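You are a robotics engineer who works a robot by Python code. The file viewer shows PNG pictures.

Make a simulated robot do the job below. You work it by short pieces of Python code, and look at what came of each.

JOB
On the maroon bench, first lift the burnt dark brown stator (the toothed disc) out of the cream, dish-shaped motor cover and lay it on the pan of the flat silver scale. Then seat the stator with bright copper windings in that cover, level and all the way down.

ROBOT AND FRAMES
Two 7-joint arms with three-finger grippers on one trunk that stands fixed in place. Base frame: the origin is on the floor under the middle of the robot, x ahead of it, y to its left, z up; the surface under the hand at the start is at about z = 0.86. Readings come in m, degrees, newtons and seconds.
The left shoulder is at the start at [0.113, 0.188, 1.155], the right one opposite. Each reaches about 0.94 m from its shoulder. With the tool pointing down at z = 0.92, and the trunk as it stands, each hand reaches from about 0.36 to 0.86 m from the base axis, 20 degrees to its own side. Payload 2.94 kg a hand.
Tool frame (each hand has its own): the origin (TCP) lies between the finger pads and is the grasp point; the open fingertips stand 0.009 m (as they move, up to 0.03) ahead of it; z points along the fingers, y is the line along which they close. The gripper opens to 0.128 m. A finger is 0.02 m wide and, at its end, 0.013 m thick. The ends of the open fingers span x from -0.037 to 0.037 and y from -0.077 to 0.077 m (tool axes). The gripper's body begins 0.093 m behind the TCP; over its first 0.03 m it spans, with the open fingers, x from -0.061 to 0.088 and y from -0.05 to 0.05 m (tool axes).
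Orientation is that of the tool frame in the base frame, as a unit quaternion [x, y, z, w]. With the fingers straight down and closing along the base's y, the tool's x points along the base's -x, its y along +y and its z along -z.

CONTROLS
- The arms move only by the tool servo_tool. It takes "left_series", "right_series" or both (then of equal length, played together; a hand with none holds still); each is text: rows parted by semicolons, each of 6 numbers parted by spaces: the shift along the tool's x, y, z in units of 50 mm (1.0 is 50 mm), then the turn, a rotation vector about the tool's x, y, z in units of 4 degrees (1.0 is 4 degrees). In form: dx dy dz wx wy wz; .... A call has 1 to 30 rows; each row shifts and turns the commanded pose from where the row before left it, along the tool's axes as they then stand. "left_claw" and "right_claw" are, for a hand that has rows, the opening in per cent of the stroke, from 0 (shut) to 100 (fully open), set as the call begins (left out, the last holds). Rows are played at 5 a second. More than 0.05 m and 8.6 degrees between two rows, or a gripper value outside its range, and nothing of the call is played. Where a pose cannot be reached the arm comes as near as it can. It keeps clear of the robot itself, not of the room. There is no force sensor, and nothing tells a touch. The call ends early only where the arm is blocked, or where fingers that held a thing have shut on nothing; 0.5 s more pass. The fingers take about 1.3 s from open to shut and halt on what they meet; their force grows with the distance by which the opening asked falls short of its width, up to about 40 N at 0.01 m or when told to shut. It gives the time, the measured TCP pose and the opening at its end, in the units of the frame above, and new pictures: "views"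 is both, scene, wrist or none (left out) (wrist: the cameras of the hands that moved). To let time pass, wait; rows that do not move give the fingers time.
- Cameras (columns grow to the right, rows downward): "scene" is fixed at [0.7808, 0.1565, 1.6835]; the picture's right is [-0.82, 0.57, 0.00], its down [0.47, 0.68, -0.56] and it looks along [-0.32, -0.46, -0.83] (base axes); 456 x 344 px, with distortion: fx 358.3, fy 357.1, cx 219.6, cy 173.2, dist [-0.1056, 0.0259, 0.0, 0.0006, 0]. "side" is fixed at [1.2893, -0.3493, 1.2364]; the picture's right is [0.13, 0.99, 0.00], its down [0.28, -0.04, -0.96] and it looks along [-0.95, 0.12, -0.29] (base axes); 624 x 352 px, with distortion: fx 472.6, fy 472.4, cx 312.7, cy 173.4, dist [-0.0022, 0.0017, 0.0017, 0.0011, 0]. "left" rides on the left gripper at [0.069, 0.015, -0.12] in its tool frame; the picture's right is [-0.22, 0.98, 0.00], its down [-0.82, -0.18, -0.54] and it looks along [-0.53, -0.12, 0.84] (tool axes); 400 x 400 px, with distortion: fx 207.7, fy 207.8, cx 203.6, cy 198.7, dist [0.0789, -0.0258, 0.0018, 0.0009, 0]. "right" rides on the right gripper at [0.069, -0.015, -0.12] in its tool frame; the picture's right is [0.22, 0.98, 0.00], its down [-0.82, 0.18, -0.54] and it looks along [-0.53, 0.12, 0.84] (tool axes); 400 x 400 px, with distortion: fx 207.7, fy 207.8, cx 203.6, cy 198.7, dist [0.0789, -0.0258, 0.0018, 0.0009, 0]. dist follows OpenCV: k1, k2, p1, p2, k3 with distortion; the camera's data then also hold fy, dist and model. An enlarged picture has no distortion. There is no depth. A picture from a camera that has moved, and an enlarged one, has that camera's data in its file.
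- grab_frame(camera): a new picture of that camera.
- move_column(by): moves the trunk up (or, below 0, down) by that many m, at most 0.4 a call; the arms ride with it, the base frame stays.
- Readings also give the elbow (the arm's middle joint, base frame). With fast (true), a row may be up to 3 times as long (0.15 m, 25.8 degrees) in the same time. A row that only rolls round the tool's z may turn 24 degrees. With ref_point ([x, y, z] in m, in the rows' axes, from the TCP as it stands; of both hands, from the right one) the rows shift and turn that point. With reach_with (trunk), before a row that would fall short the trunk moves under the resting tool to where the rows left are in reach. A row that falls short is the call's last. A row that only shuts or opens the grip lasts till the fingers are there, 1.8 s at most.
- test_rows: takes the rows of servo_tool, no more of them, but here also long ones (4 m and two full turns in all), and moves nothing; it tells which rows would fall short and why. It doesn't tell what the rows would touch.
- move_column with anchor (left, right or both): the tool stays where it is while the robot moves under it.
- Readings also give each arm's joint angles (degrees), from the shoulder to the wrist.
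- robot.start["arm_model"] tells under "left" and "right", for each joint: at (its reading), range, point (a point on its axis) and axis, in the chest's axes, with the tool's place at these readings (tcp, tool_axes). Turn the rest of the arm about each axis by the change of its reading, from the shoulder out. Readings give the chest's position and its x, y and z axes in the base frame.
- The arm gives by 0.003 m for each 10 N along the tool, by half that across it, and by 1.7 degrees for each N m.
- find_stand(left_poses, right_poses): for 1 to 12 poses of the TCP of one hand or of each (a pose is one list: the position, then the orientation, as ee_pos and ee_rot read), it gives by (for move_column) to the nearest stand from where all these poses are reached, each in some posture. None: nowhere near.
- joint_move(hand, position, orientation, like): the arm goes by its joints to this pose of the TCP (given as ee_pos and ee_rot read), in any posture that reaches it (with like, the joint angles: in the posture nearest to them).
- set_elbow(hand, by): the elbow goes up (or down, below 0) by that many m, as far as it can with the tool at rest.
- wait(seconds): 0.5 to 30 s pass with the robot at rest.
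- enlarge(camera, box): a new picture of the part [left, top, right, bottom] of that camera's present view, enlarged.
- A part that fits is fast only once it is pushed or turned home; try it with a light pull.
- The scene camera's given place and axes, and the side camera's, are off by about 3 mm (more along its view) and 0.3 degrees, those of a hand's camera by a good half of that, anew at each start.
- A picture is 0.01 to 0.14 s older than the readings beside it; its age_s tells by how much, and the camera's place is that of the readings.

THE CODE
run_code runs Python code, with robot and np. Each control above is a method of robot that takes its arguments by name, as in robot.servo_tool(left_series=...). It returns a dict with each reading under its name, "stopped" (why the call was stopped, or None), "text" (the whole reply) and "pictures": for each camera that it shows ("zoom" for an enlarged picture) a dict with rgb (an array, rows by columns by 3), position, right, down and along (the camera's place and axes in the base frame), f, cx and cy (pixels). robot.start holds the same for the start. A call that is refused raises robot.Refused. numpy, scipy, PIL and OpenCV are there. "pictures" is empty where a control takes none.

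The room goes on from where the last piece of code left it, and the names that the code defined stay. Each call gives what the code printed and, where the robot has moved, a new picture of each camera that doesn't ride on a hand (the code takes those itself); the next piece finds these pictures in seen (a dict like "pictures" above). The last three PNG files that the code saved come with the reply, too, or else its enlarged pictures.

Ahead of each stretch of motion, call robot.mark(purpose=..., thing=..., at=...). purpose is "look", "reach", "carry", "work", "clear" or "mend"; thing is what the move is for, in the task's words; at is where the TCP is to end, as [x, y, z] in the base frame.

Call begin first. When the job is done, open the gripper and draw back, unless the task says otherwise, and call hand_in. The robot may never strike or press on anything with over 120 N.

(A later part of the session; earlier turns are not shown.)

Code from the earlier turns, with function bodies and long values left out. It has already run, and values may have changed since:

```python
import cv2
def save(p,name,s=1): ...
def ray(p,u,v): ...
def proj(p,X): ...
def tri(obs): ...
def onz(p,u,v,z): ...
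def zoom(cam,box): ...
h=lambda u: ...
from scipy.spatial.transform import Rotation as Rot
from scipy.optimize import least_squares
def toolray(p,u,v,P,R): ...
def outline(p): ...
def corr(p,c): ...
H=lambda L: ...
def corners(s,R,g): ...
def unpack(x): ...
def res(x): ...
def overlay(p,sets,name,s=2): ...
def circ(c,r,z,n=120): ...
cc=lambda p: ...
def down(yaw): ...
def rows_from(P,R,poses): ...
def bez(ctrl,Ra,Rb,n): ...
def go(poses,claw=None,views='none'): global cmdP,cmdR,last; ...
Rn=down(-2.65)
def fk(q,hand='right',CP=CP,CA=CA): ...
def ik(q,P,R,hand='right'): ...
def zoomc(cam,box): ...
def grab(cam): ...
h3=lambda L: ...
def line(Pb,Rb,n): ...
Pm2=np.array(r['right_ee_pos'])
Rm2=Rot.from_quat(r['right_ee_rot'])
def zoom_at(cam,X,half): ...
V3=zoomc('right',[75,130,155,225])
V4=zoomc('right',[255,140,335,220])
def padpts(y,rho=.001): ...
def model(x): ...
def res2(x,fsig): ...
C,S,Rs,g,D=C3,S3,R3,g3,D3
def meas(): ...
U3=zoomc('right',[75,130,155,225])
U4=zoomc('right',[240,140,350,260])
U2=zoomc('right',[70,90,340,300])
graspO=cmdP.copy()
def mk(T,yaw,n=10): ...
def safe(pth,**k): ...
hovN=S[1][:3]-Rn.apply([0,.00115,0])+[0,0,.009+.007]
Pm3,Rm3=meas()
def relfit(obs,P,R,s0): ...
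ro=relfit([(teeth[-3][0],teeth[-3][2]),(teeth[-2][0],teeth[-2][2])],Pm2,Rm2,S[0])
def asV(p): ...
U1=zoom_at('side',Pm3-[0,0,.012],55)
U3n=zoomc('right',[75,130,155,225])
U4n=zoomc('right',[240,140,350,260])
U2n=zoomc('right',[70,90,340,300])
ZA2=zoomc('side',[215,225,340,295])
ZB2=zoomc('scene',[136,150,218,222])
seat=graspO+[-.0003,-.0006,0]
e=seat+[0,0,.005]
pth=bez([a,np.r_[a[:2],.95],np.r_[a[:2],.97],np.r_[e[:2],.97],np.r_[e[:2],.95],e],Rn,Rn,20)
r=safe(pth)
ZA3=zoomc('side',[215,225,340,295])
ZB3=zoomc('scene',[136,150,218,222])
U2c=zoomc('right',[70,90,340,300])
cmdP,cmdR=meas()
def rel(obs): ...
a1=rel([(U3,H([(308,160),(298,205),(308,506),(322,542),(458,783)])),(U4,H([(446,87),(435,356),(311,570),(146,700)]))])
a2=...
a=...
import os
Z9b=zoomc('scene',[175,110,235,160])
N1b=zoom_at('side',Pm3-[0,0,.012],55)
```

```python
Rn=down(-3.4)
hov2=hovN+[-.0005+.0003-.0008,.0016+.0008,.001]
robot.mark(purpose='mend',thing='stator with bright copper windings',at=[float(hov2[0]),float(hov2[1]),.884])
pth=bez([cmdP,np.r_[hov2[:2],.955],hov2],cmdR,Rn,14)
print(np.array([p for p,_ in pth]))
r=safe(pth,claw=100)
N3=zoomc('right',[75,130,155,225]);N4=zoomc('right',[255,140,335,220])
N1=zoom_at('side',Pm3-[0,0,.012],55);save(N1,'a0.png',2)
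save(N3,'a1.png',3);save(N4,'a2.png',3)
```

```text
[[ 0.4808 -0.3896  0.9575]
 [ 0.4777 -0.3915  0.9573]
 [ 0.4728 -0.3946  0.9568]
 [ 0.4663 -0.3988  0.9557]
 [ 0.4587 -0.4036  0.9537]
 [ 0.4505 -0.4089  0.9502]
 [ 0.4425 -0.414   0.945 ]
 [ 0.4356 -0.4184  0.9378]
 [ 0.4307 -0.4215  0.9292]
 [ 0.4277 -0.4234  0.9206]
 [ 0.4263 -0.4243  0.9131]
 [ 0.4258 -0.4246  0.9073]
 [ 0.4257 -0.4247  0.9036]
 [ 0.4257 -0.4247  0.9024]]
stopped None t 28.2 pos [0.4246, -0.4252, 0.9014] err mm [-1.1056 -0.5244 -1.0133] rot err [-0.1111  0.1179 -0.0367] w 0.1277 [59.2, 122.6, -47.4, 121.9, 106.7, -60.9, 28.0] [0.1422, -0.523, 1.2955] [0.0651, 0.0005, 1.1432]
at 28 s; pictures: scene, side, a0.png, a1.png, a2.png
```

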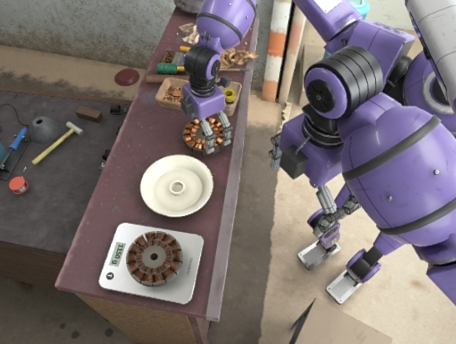

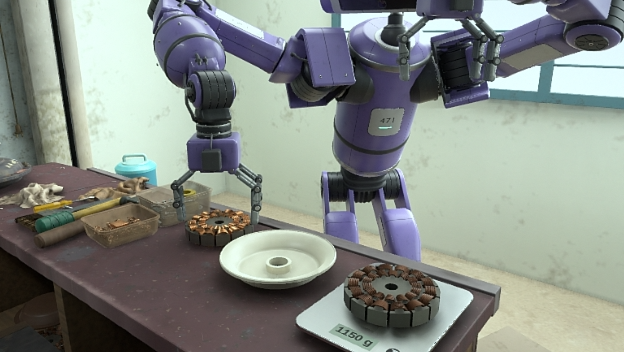

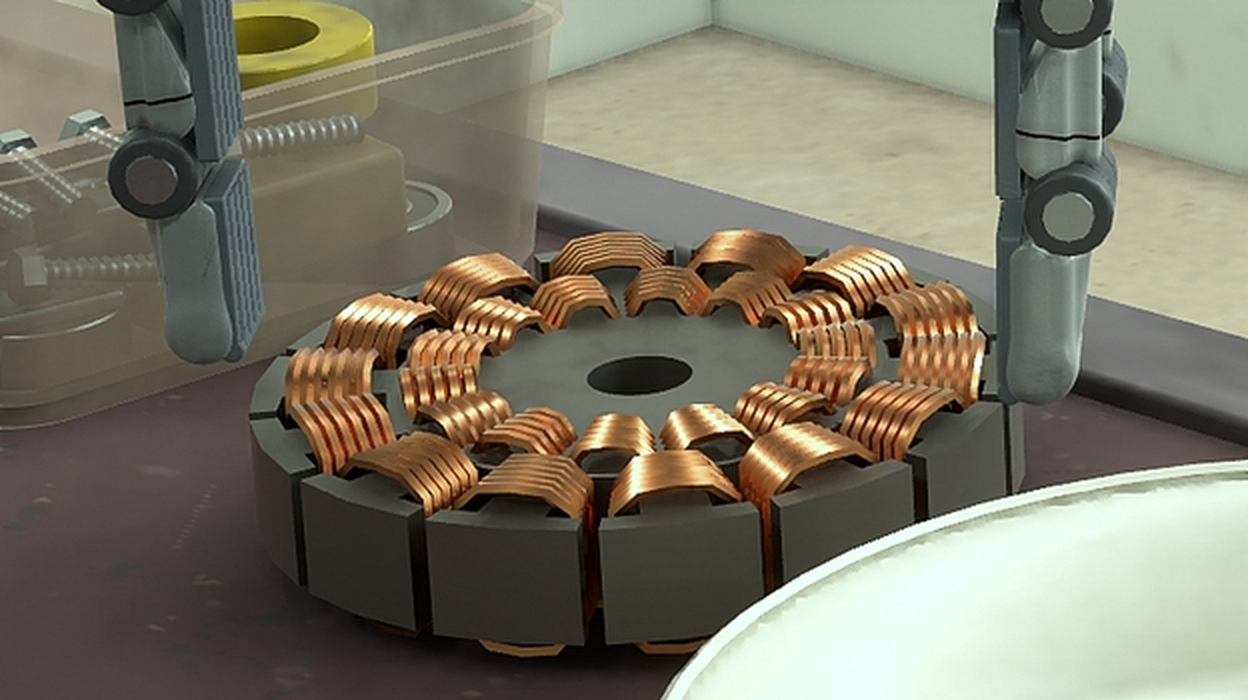

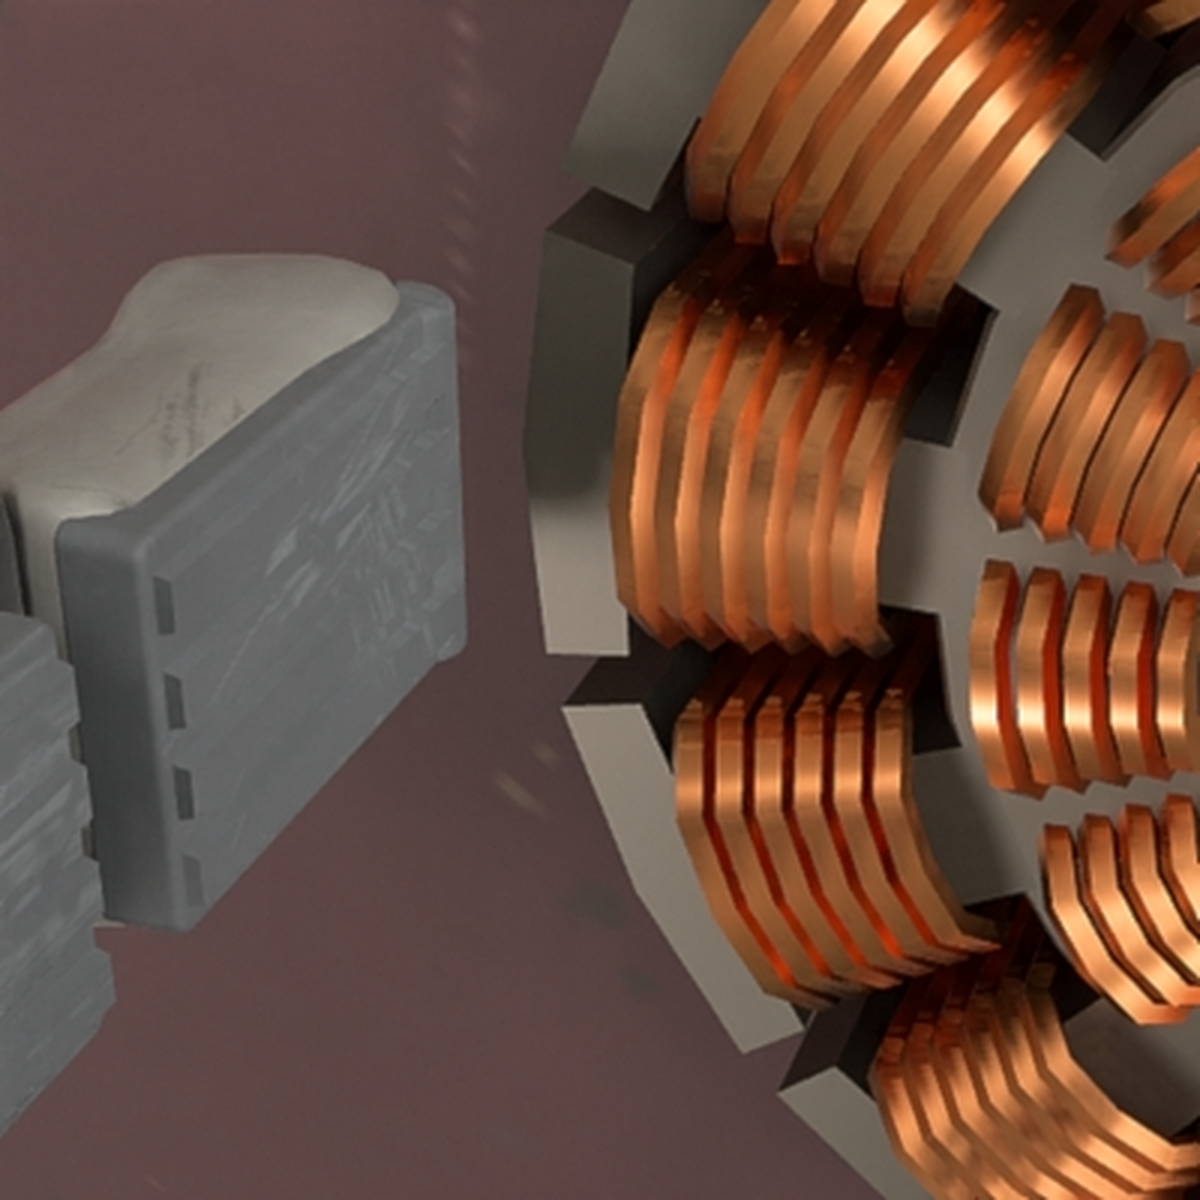

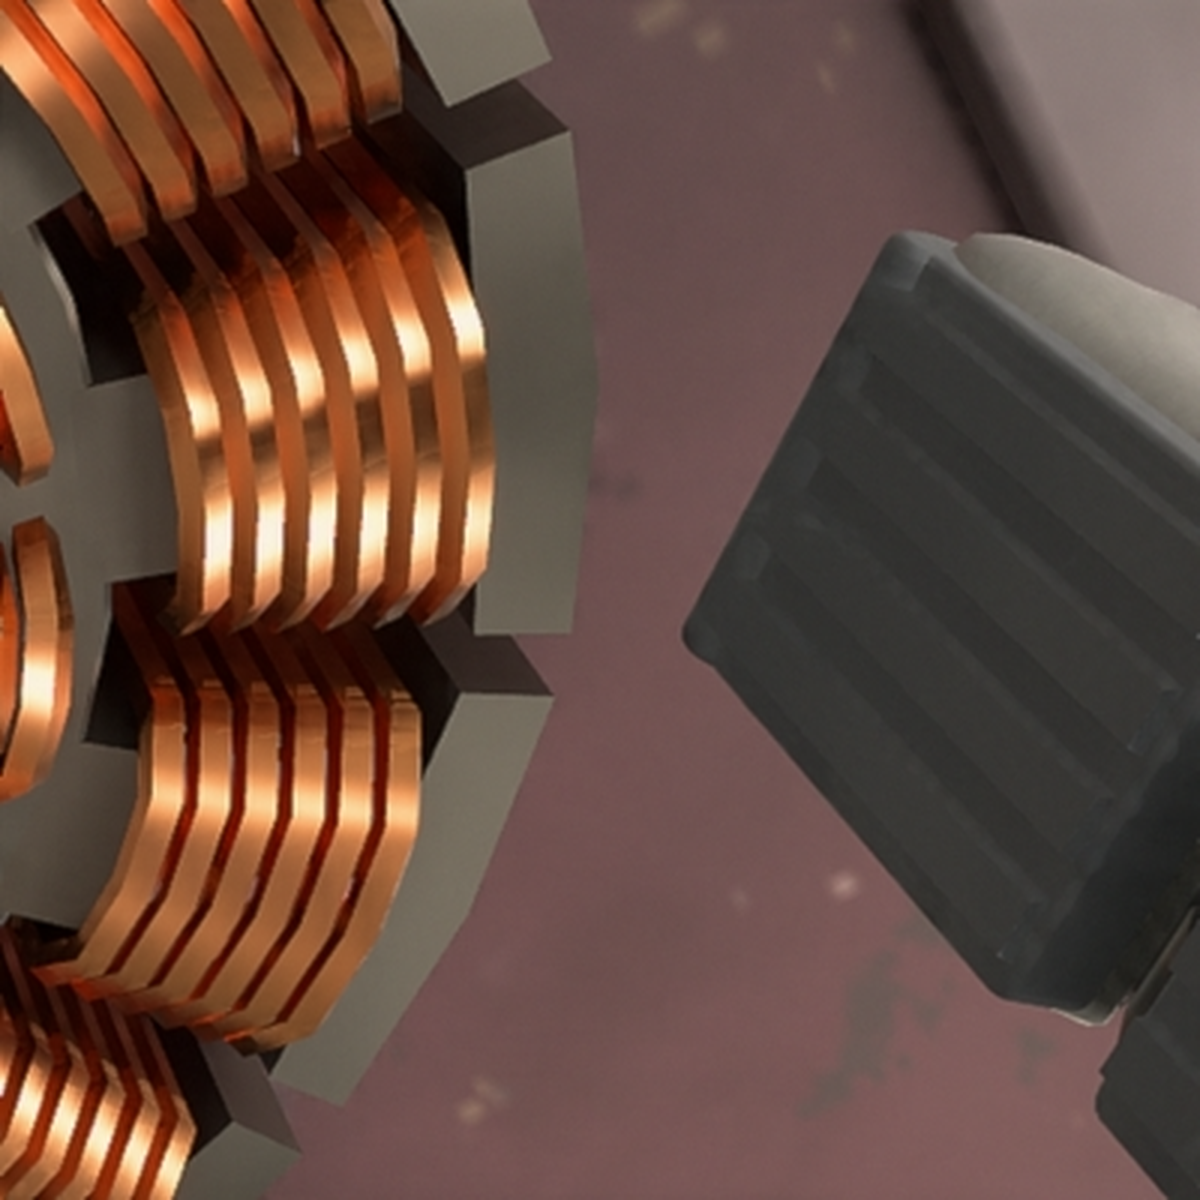

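```python
from scipy.ndimage import map_coordinates
def edgepts(s):
    out=[]
    pol=lambda r,a:np.array([s[0]+r*np.cos(a),s[1]+r*np.sin(a),s[2]])
    for k in range(14):
        a0=s[3]+k*2*np.pi/14+g;a1=s[3]+(k+1)*2*np.pi/14-g;am=(a0+a1)/2
        for A,B,n in [(pol(Rs,a0),pol(Rs,am),5),(pol(Rs,am),pol(Rs,a1),5),(pol(Rs,a0),pol(Rs-.004,a0),3),(pol(Rs,a1),pol(Rs-.004,a1),3)]:
            for t in np.linspace(.2,.8,n): out.append((A+t*(B-A),A+(t+.01)*(B-A)))
    return np.array(out)
def edgefit(pics,s,wins=(6,4,2.5)):
    s=np.array(s,float)
    for w in wins:
        E=edgepts(s);M=[]
        for p in pics:
            q=cc(p);a=proj(q,E[:,0]);t=proj(q,E[:,1])-a;t/=np.linalg.norm(t,axis=1)[:,None];n=t[:,::-1]*[1,-1]
            im=cv2.GaussianBlur(p['rgb'].astype(np.float32),(0,0),.8);hh,ww=im.shape[:2]
            ok=np.where((a[:,0]>w)&(a[:,0]<ww-w-1)&(a[:,1]>w)&(a[:,1]<hh-w-1))[0];ds=np.arange(-w,w+.01,.25)
            P=a[ok,None]+ds[None,:,None]*n[ok,None]
            v=np.stack([map_coordinates(im[...,c],[P[...,1],P[...,0]],order=3) for c in range(3)],-1)
            gr=np.linalg.norm(np.gradient(v,axis=1),axis=2);j=gr.argmax(1)
            M.append((q,ok,P[np.arange(len(ok)),j],n[ok]))
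        f=lambda x:np.concatenate([((proj(q,edgepts(x)[ok,0])-P)*n).sum(1) for q,ok,P,n in M])
        o=least_squares(f,s,x_scale=.001,loss='cauchy',f_scale=.7);s=o.x
    return s,np.median(abs(o.fun))
def autorel(pics,guess):
    s,e=edgefit([asV(p) for p in pics],np.r_[Pm2+Rm2.apply(guess),S[0][3]]);return Rm2.inv().apply(s[:3]-Pm2),np.degrees(s[3]),e
a3=rel([(N3,h3([(561,171),(546,232),(546,653),(561,706),(745,1054),(777,1094)])),(N4,h3([(552,60),(571,130),(571,633),(554,696),(342,1107),(302,1152)]))])
print(a3[0]*1e3)
for pics,a in (([V3,V4],ro),([U3,U4],a1),([U3n,U4n],a2),([N3,N4],a3),([U2],a1),([U2n],a1)):
    x=autorel(pics,a[0],);print(x[0]*1e3,x[1:])
```

```text
[-2.2354  0.947  16.3607]
[ 0.5394  1.672  16.2072] (np.float64(6.445176132535988), np.float64(0.23480859279885238))
[-0.8881  1.0798  3.4859] (np.float64(6.49459160526663), np.float64(0.2505100780076258))
[-0.0956  1.6414  3.2825] (np.float64(6.358062241043406), np.float64(0.2579548043150812))
[-2.1439  0.8928 16.2659] (np.float64(5.876471337659446), np.float64(0.2352432010898573))
[-0.9067  0.9222  3.6178] (np.float64(6.4127869255755305), np.float64(0.2561816433532761))
[-0.246   1.0199  3.3654] (np.float64(6.37487261762352), np.float64(0.250602171266029))
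at 28 s; pictures: none, as the robot has not moved
```

```python
def look(guess):
    pics=[zoomc('right',[75,130,155,225]),zoomc('right',[255,140,335,220]),zoomc('right',[70,90,340,300])]
    x=autorel(pics[2:],guess);x=autorel(pics,x[0]);print('rel',x[0]*1e3,x[1:]);return x[0],pics
b=cmdP+Rn.apply([-.0012,.0001,0]);Rn2=down(-3.8)
r=safe([(b-[0,0,d],Rn2) for d in (.002,.0055)]);Rn=Rn2
x,pics=look(np.array([-.0009,.001,.011]))
d=x-[-.0009,.00105,-.0017];print(d)
assert abs(d[0])<.0015 and abs(d[1])<.001 and .011<d[2]<.0145
b=cmdP+Rn.apply([d[0],d[1],0])
r=safe([(b-[0,0,k*d[2]],Rn) for k in (.08,.3,.56,.82,1)])
x,pics=look(np.array([-.0009,.001,-.0015]))
assert x[2]<0 and abs(x[0]+.0009)<.0007
r=go([(cmdP,cmdR)],claw=0);graspN=cmdP.copy()
xg,picsg=look(x)
U1=zoom_at('side',Pm3-[0,0,.012],55);save(U1,'a0.png',2);save(picsg[2],'a1.png',2)
```

```text
stopped None t 29.1 pos [0.4266, -0.4248, 0.8954] err mm [-0.3094 -0.153  -1.5133] rot err [-0.1107  0.1183  0.2488] w 0.1277 [58.8, 121.8, -47.5, 121.5, 106.0, -60.7, 28.4] [0.1442, -0.5235, 1.289] [0.0651, 0.0004, 1.1432]
rel [-0.2861  1.8351 10.9458] (np.float64(6.408931442255294), np.float64(0.24632712203257806))
[0.0006 0.0008 0.0126]
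stopped None t 30.3 pos [0.4271, -0.4251, 0.8881] err mm [ 0.7512 -1.2771  3.8326] rot err [-1.2642 -0.0728  0.2452] w 0.1292 [58.0, 120.8, -47.1, 122.0, 103.5, -60.7, 30.5] [0.1481, -0.5226, 1.2859] [0.0639, 0.0005, 1.1443]
rel [-0.3556  1.7923  4.2262] (np.float64(5.903426440415602), np.float64(0.7192263320658073))
Traceback (most recent call last):
  File "code41", line 13, in <module>
    assert x[2]<0 and abs(x[0]+.0009)<.0007
           ^^^^^^^^^^^^^^^^^^^^^^^^^^^^^^^^
AssertionError
at 30 s; pictures: scene, side, 218_zoom.png, 219_zoom.png, 220_zoom.png
```

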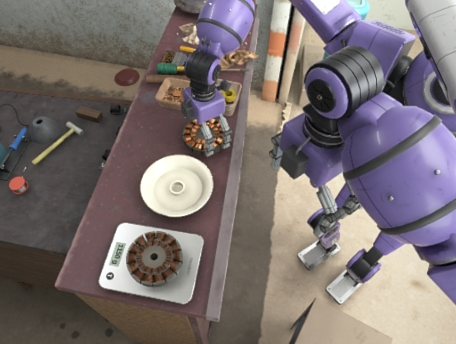

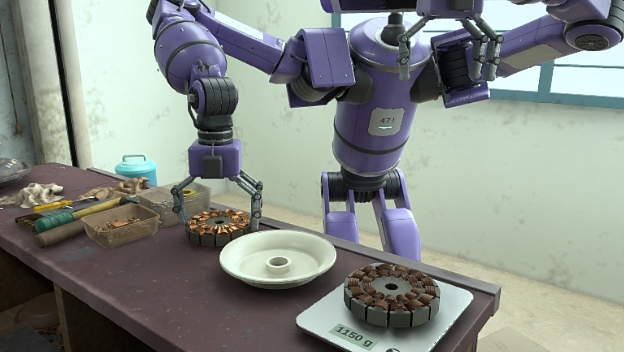

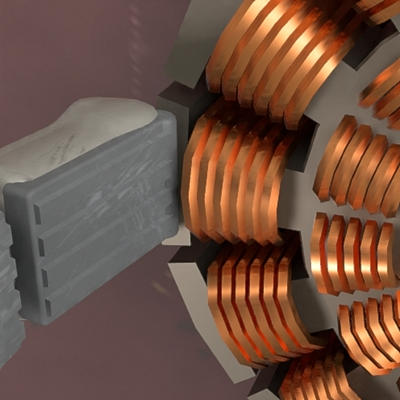

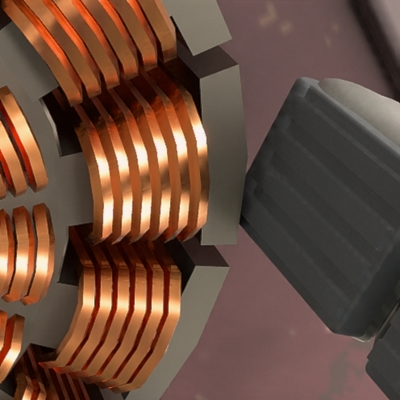

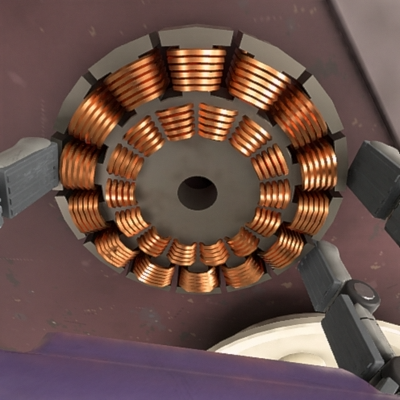

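```python
U1=zoom_at('side',Pm3-[0,0,.012],55);save(U1,'a0.png',2)
robot.mark(purpose='mend',thing='stator with bright copper windings',at=[.4268,-.4245,.884])
a=cmdP.copy();sh=Rn.apply([-.0003,-.0006,0])
r=safe([(a+[0,0,.004],Rn),(a+[0,0,.009]+sh*.5,Rn),(a+[0,0,.012]+sh,Rn)])
x,pics=look(np.array([-.0006,.0015,.0105]))
U1=zoom_at('side',Pm3-[0,0,.012],55);save(U1,'a1.png',2);save(pics[0],'a2.png',3)
```

```text
stopped stopped in row 3 (right hand): the held thing left the tool; the commanded pose is now the measured one t 31.2 pos [0.4255, -0.4243, 0.8944] err mm [-1.1084  0.1415 -1.8674] rot err [-0.3396  0.1259  0.2488] w 0.1279 [58.4, 121.8, -47.4, 121.8, 105.6, -60.5, 28.8] [0.1436, -0.5211, 1.2926] [0.0644, 0.0002, 1.1442]
rel [-1.0699  0.8804  8.4361] (np.float64(6.3464326297371905), np.float64(0.25845023894804264))
at 31 s; pictures: scene, side, a0.png, a1.png, a2.png
```

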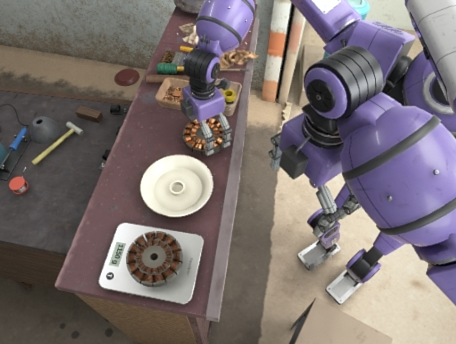

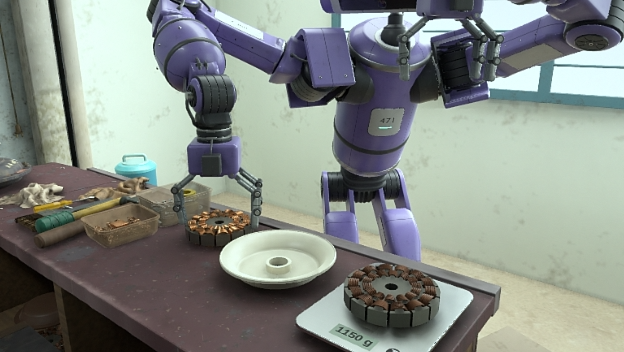

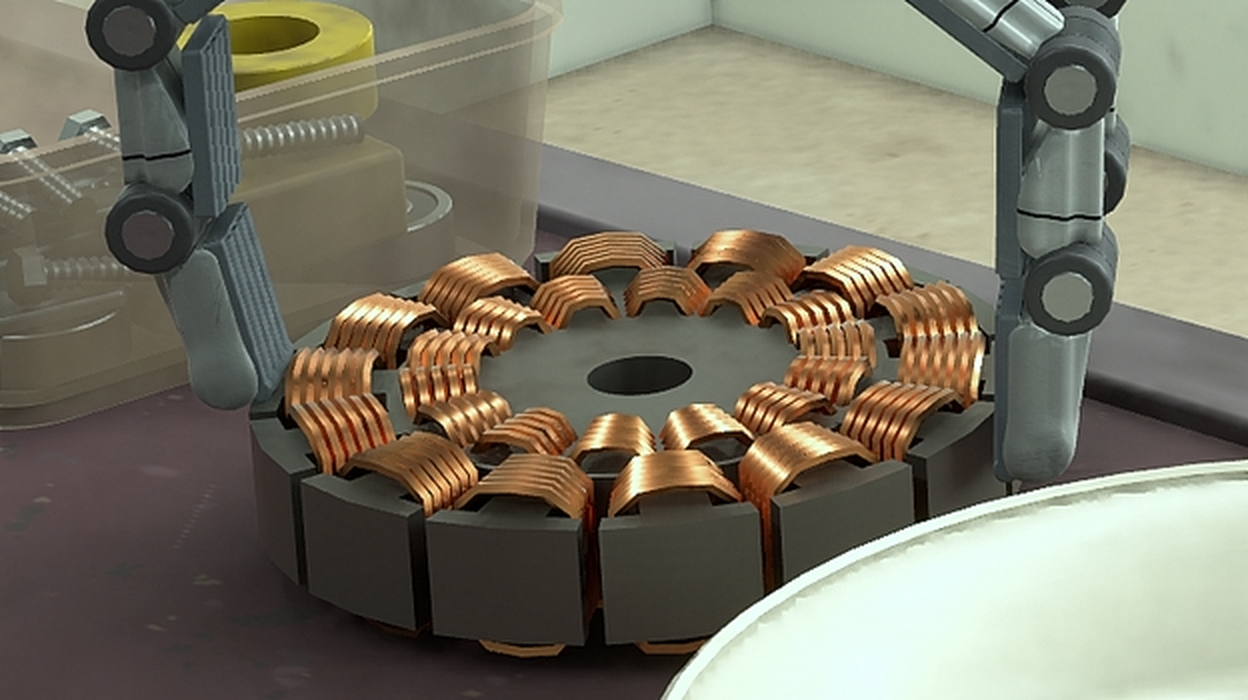

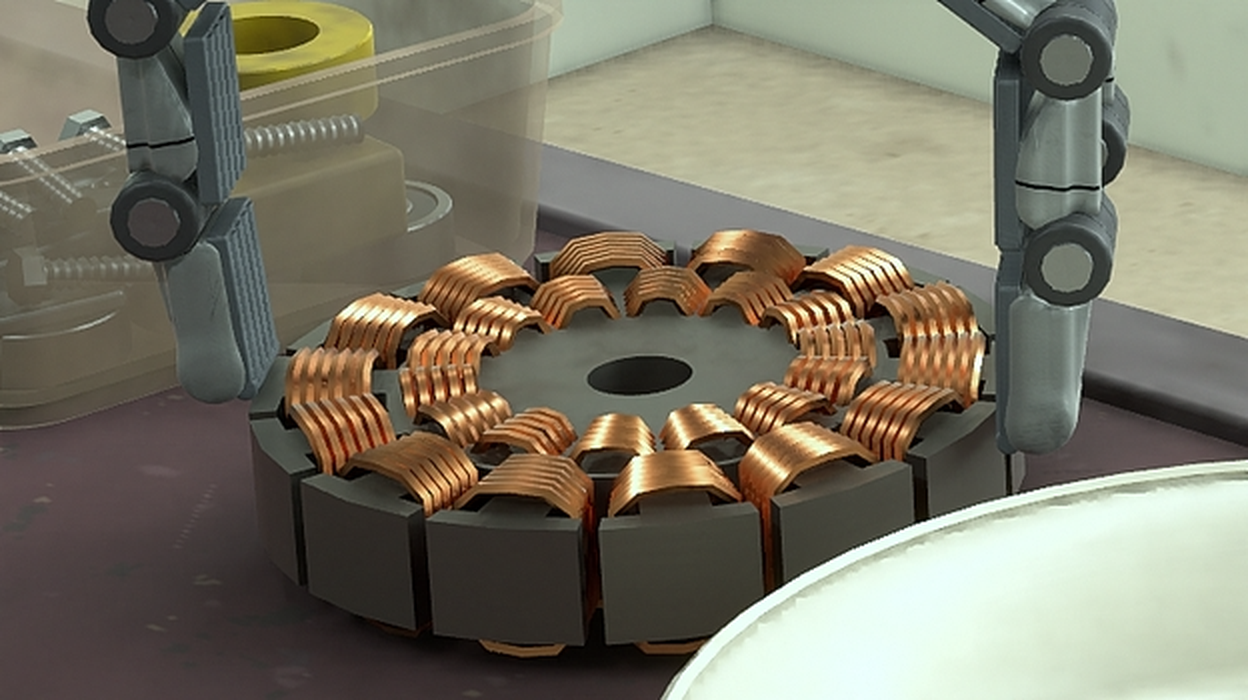

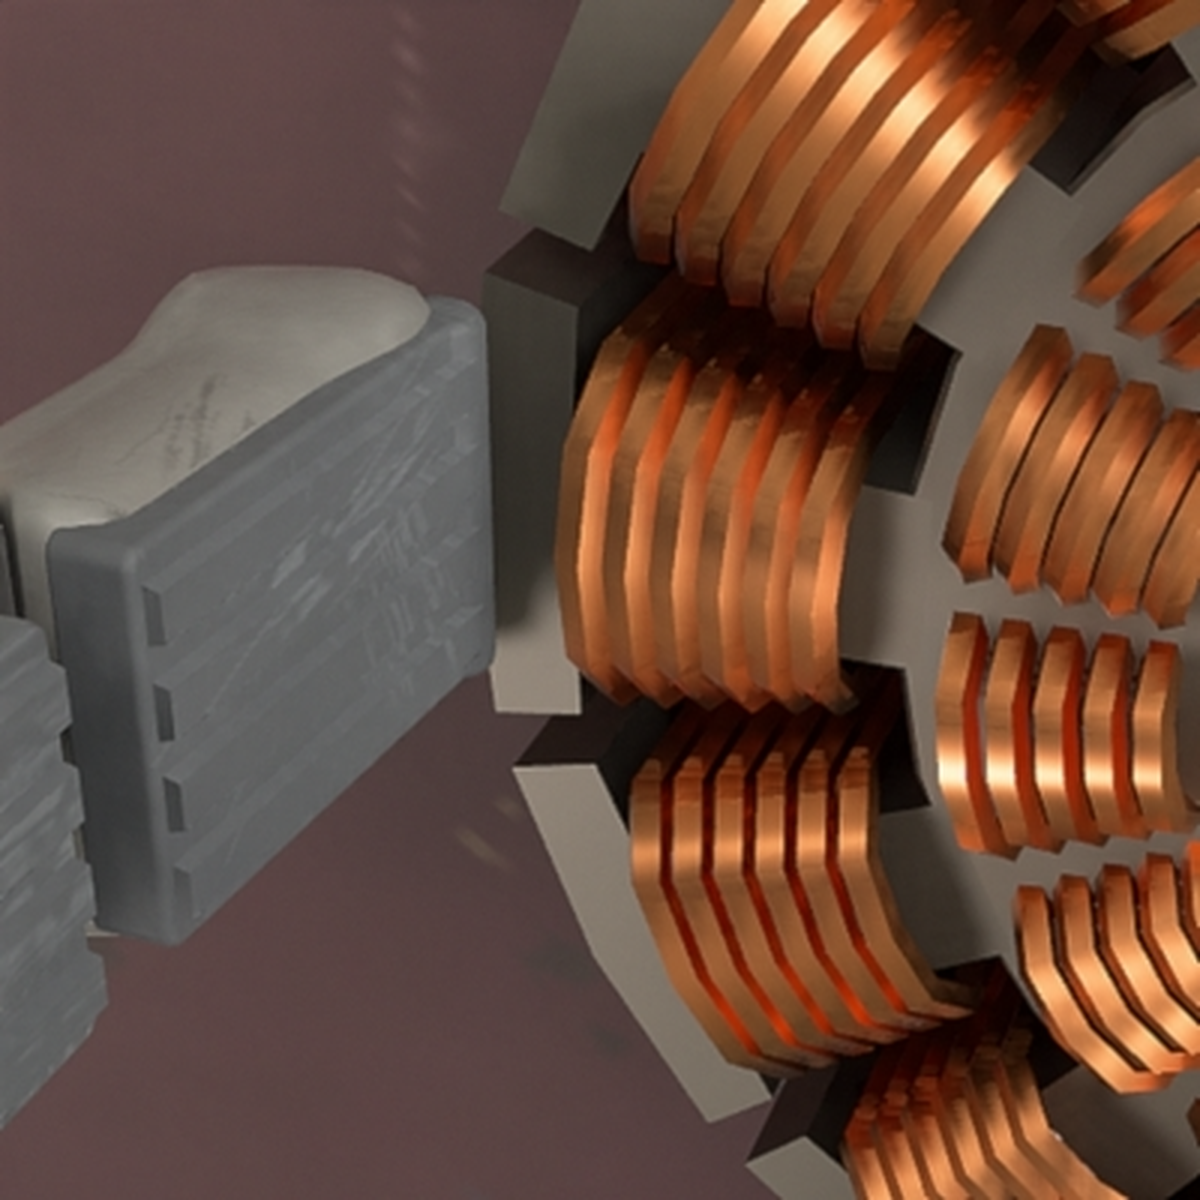

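```python
cmdP,cmdR=meas();Rn=down(-3.55)
r=safe([(cmdP+[0,0,.0025]+Rn.apply([-.0001,-.0005,0]),Rn)],claw=100)
x,pics=look(np.array([-.0009,.0015,.011]))
U1=zoom_at('side',Pm3-[0,0,.012],55);save(U1,'a1.png',2);save(pics[0],'a2.png',3)
```

```text
stopped None t 31.8 pos [0.4259, -0.4257, 0.8982] err mm [ 0.3312 -0.8948  1.3   ] rot err [-0.3399  0.1251 -0.0012] w 0.1279 [58.6, 122.0, -47.3, 121.7, 106.1, -60.6, 28.4] [0.1451, -0.5212, 1.292] [0.0647, 0.0017, 1.1453]
rel [-0.6138  1.3184 11.2247] (np.float64(6.361553461517023), np.float64(0.24841553138453942))
at 32 s; pictures: scene, side, a1.png, a2.png
```

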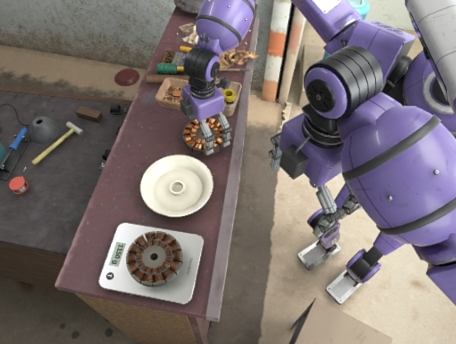

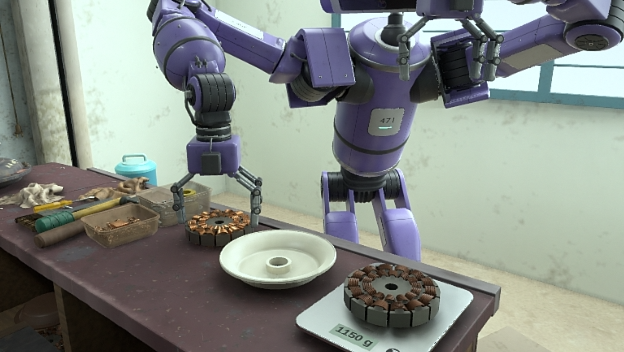

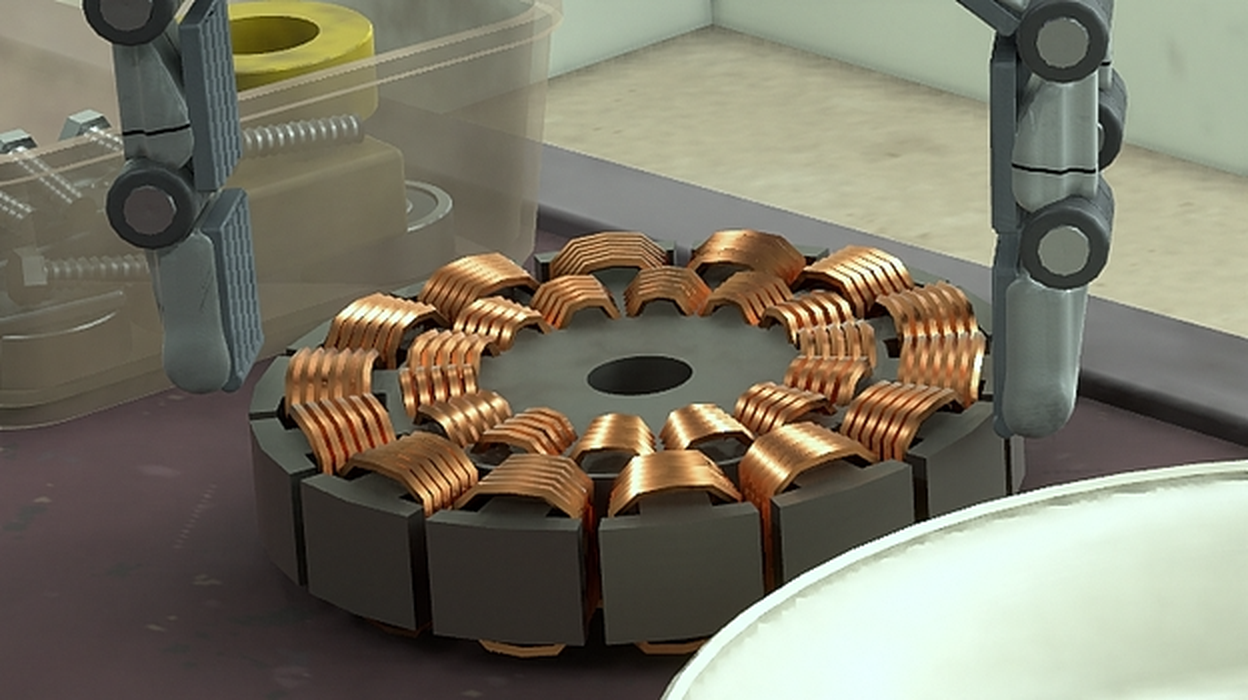

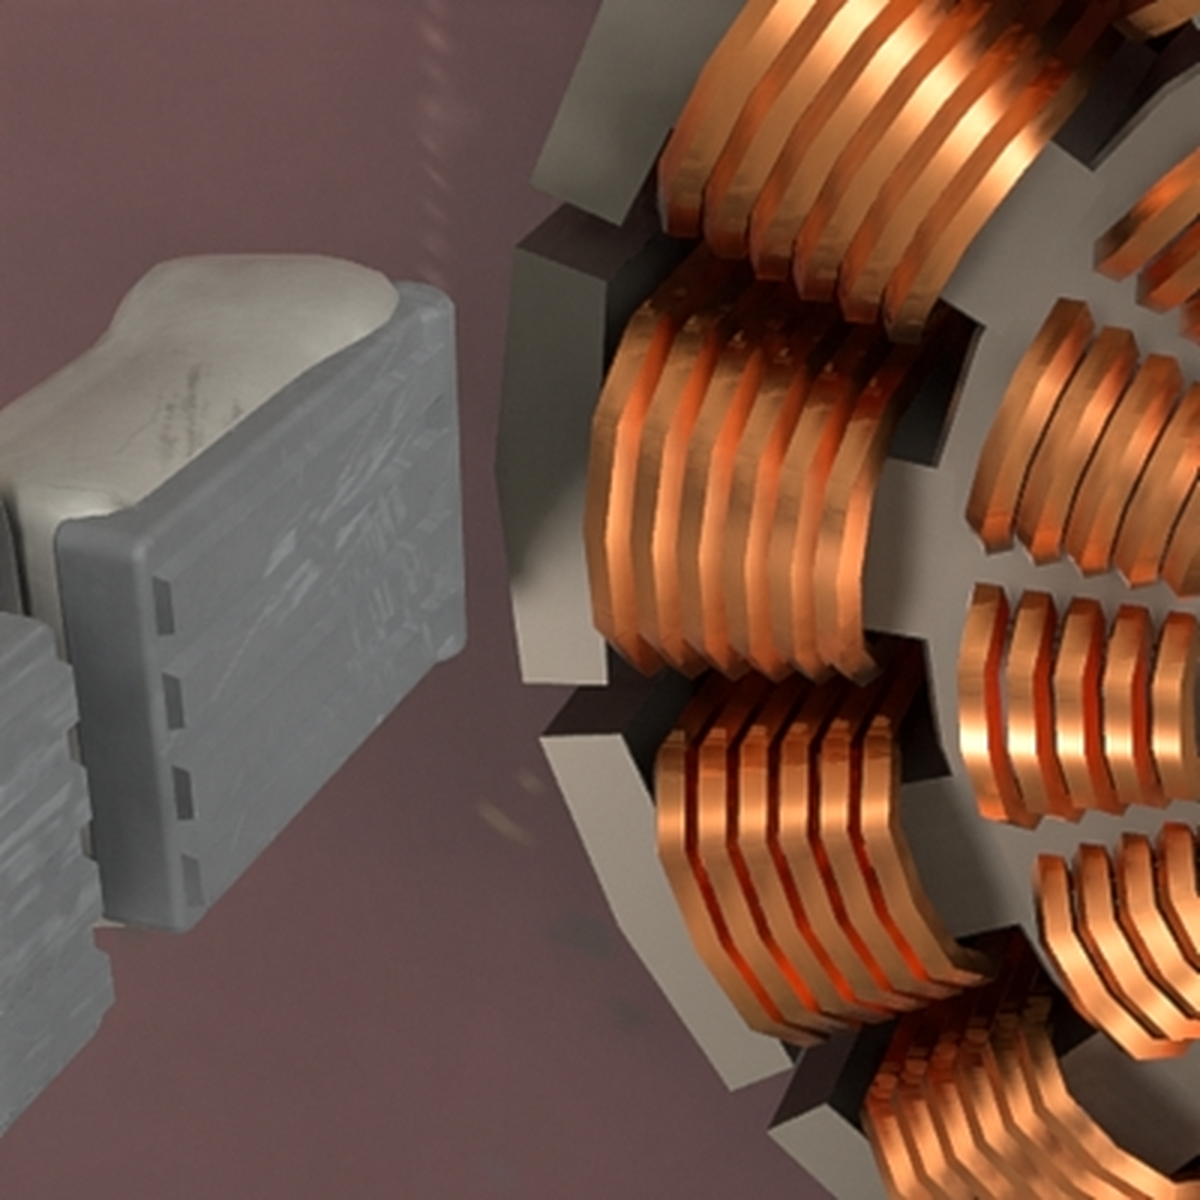

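```python
r=safe([(cmdP-[0,0,d],Rn) for d in (.002,.0045,.006)])
x,pics=look(np.array([-.0006,.0014,.0055]))
assert x[2]<.0063 and r['right_gripper_width']<.1283
dz=x[2]+.0019
Rl=Rot.from_euler('x',.3,degrees=True)*Rn
r=safe([(cmdP-[0,0,k*dz],Rl) for k in (.3,.7,1)]);cmdR=Rn
x,pics=look(np.array([-.0006,.0014,-.0015]))
assert x[2]<0
r=go([(cmdP,cmdR)],claw=0);graspN=cmdP.copy()
xg,picsg=look(x)
U1=zoom_at('side',Pm3-[0,0,.012],55);save(U1,'a0.png',2);save(picsg[2],'a1.png',2)
```

```text
stopped None t 32.7 pos [0.4251, -0.425, 0.891] err mm [-0.4688 -0.1948  0.1   ] rot err [ 0.      0.     -0.1193] w 0.1279 [58.2, 121.5, -47.6, 121.7, 105.4, -60.0, 28.8] [0.1455, -0.521, 1.2891] [0.0646, 0.0017, 1.1453]
rel [-1.3278  1.2772  5.5545] (np.float64(6.44574123106304), np.float64(0.24783286461982934))
stopped None t 33.6 pos [0.4254, -0.4243, 0.8833] err mm [-0.1688  0.5052 -0.1455] rot err [ 0.0402 -0.1246 -0.2343] w 0.1279 [57.7, 121.0, -48.3, 121.6, 104.8, -58.7, 28.8] [0.1501, -0.5213, 1.2901] [0.0646, 0.0017, 1.1453]
rel [-1.3271  1.1147 -1.7933] (np.float64(6.5878006094349715), np.float64(0.2676148395537924))
stopped None t 34.6 pos [0.4256, -0.4242, 0.8837] err mm [0.0312 0.6052 0.2545] rot err [ 0.3367 -0.2398 -0.1193] w 0.1272 [57.7, 121.1, -48.3, 121.6, 105.0, -58.6, 28.6] [0.1501, -0.5213, 1.2901] [0.0646, 0.0017, 1.1453]
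rel [-1.2169  0.9159 -1.9614] (np.float64(6.541892208377922), np.float64(0.2682027856100795))
at 35 s; pictures: scene, side, a0.png, a1.png
```

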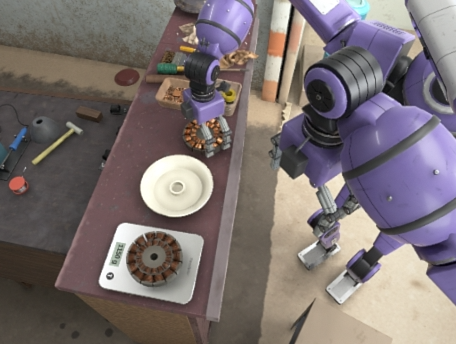

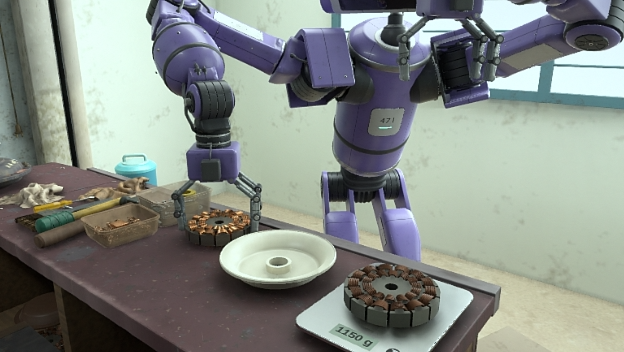

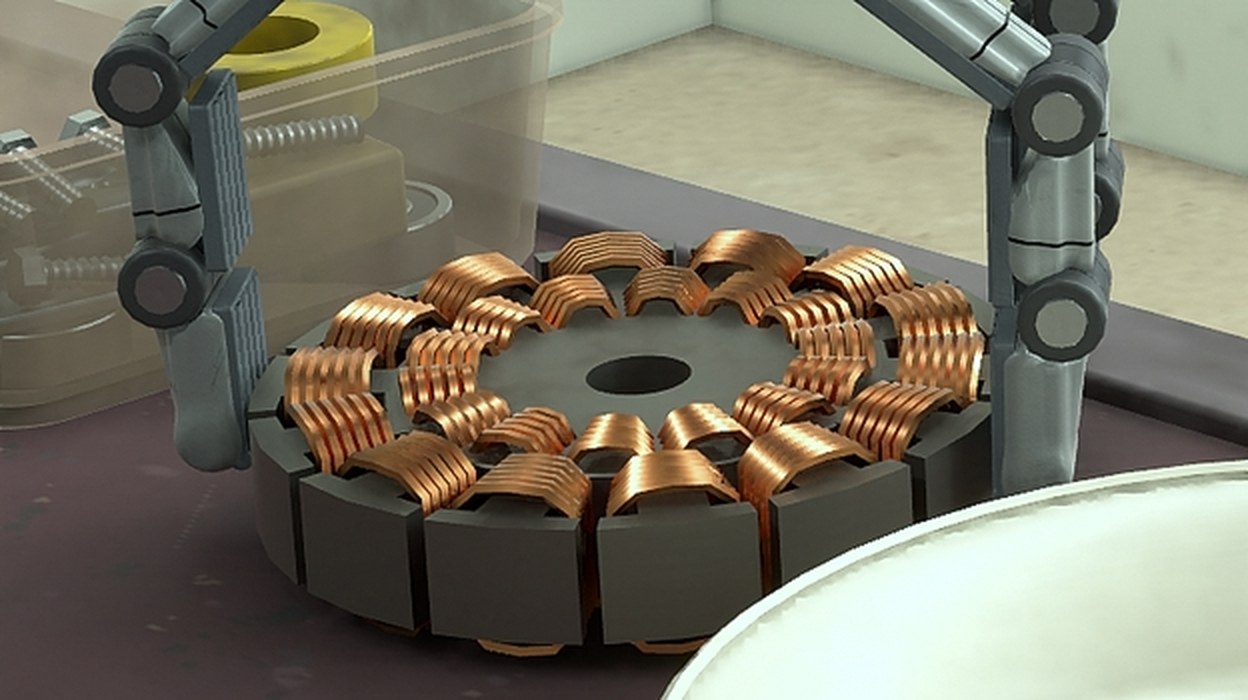

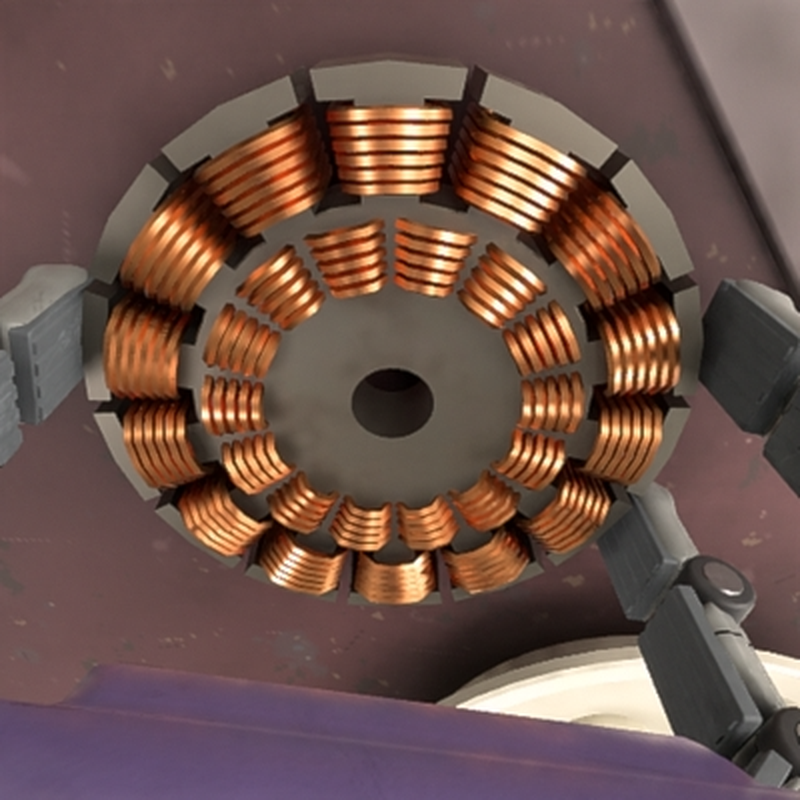

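```python
robot.mark(purpose='carry',thing='stator with bright copper windings',at=[.5857,-.3197,.894])
r=safe([(cmdP+[0,0,d],Rn) for d in (.001,.003,.006,.0095,.012)])
x,pics=look(xg)
U1=zoom_at('side',Pm3-[0,0,.012],55);save(U1,'a0.png',2);save(pics[2],'a1.png',2)
```

```text
stopped None t 36.1 pos [0.4256, -0.4262, 0.8969] err mm [ 0.0312 -1.3948  1.4545] rot err [ 0.3438 -0.0107 -0.1193] w 0.1268 [58.4, 122.4, -47.6, 121.7, 106.7, -59.7, 27.9] [0.1437, -0.5199, 1.2956] [0.065, 0.0012, 1.1453]
rel [-1.1257  0.8779 -1.9135] (np.float64(6.527999345737639), np.float64(0.31847626442830507))
at 36 s; pictures: scene, side, a0.png, a1.png
```

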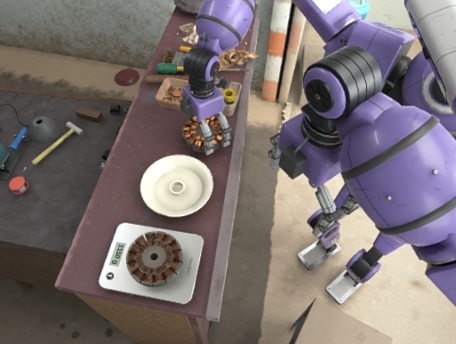

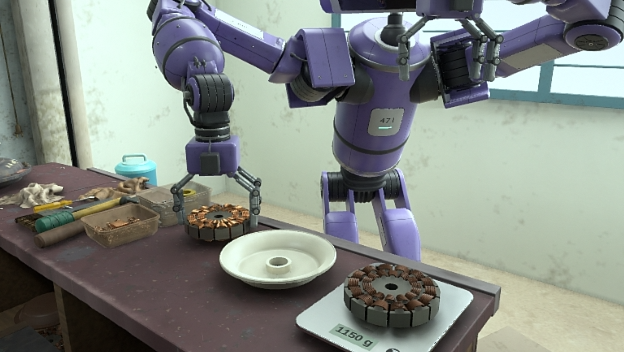

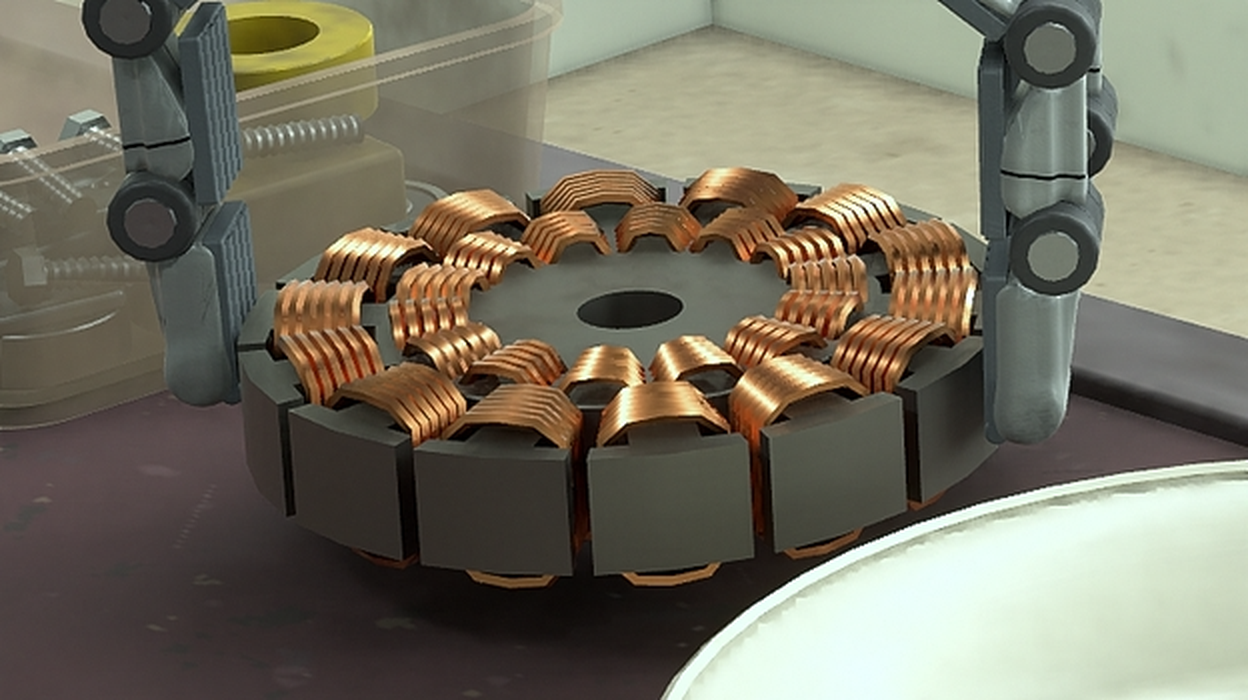

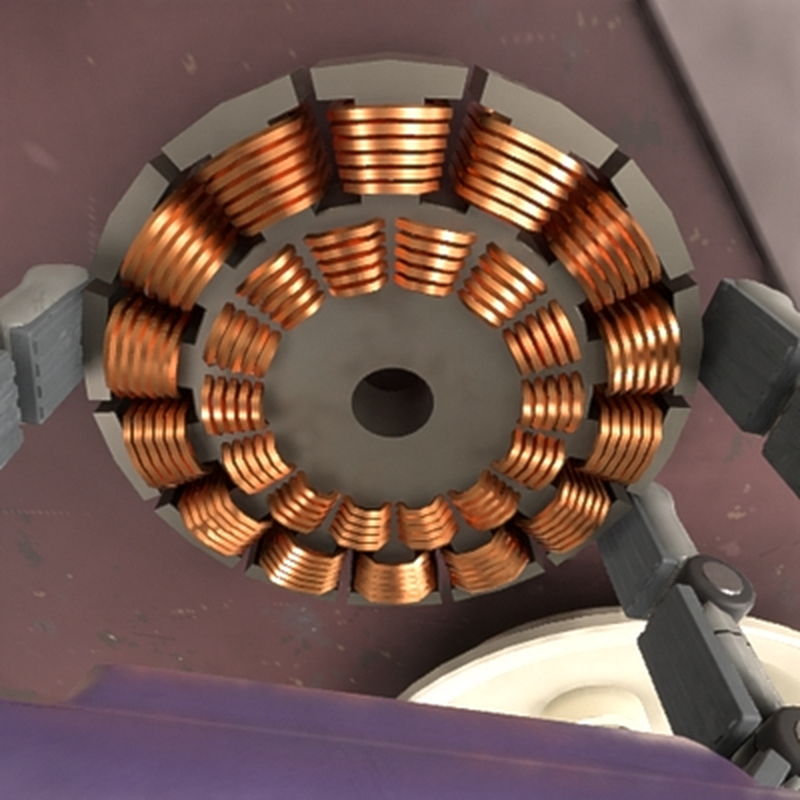

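```python
seat=np.array([.5856,-.3190,.8943]);Rt=Rot.from_rotvec(np.radians(1.8)*Rn.apply([-1,0,0]))*Rn
print(Rt.apply([0,1,0]))
a=cmdP;e=seat+[0,0,.005]
pth=bez([a,np.r_[a[:2],.94],np.r_[a[:2],.95],np.r_[e[:2],.95],np.r_[e[:2],.94],e],Rn,Rt,20)
for p,_ in pth:
    d=np.linalg.norm(p[:2]-e[:2])
    assert d>.175 or d<.008 or p[2]-.026>.900,(p,d)
r=safe(pth)
x,pics=look(xg)
ZA3=zoomc('side',[215,225,340,295]);ZB3=zoomc('scene',[136,150,218,222])
save(ZA3,'a0.png',2);save(ZB3,'a1.png',2);save(pics[2],'a2.png',2)
```

```text
[0.0619 0.9976 0.0314]
stopped None t 40.9 pos [0.5859, -0.3174, 0.9013] err mm [0.3 1.6 2. ] rot err [ 0.2731  0.2785 -0.1147] w 0.1268 [77.1, 81.7, -38.1, 100.5, 88.2, -93.7, 40.8] [0.2989, -0.5033, 1.1131] [0.0651, -0.0006, 1.1444]
rel [-1.1286  0.8713 -1.9007] (np.float64(6.537453888461746), np.float64(0.4892458292529246))
at 41 s; pictures: scene, side, a0.png, a1.png, a2.png
```

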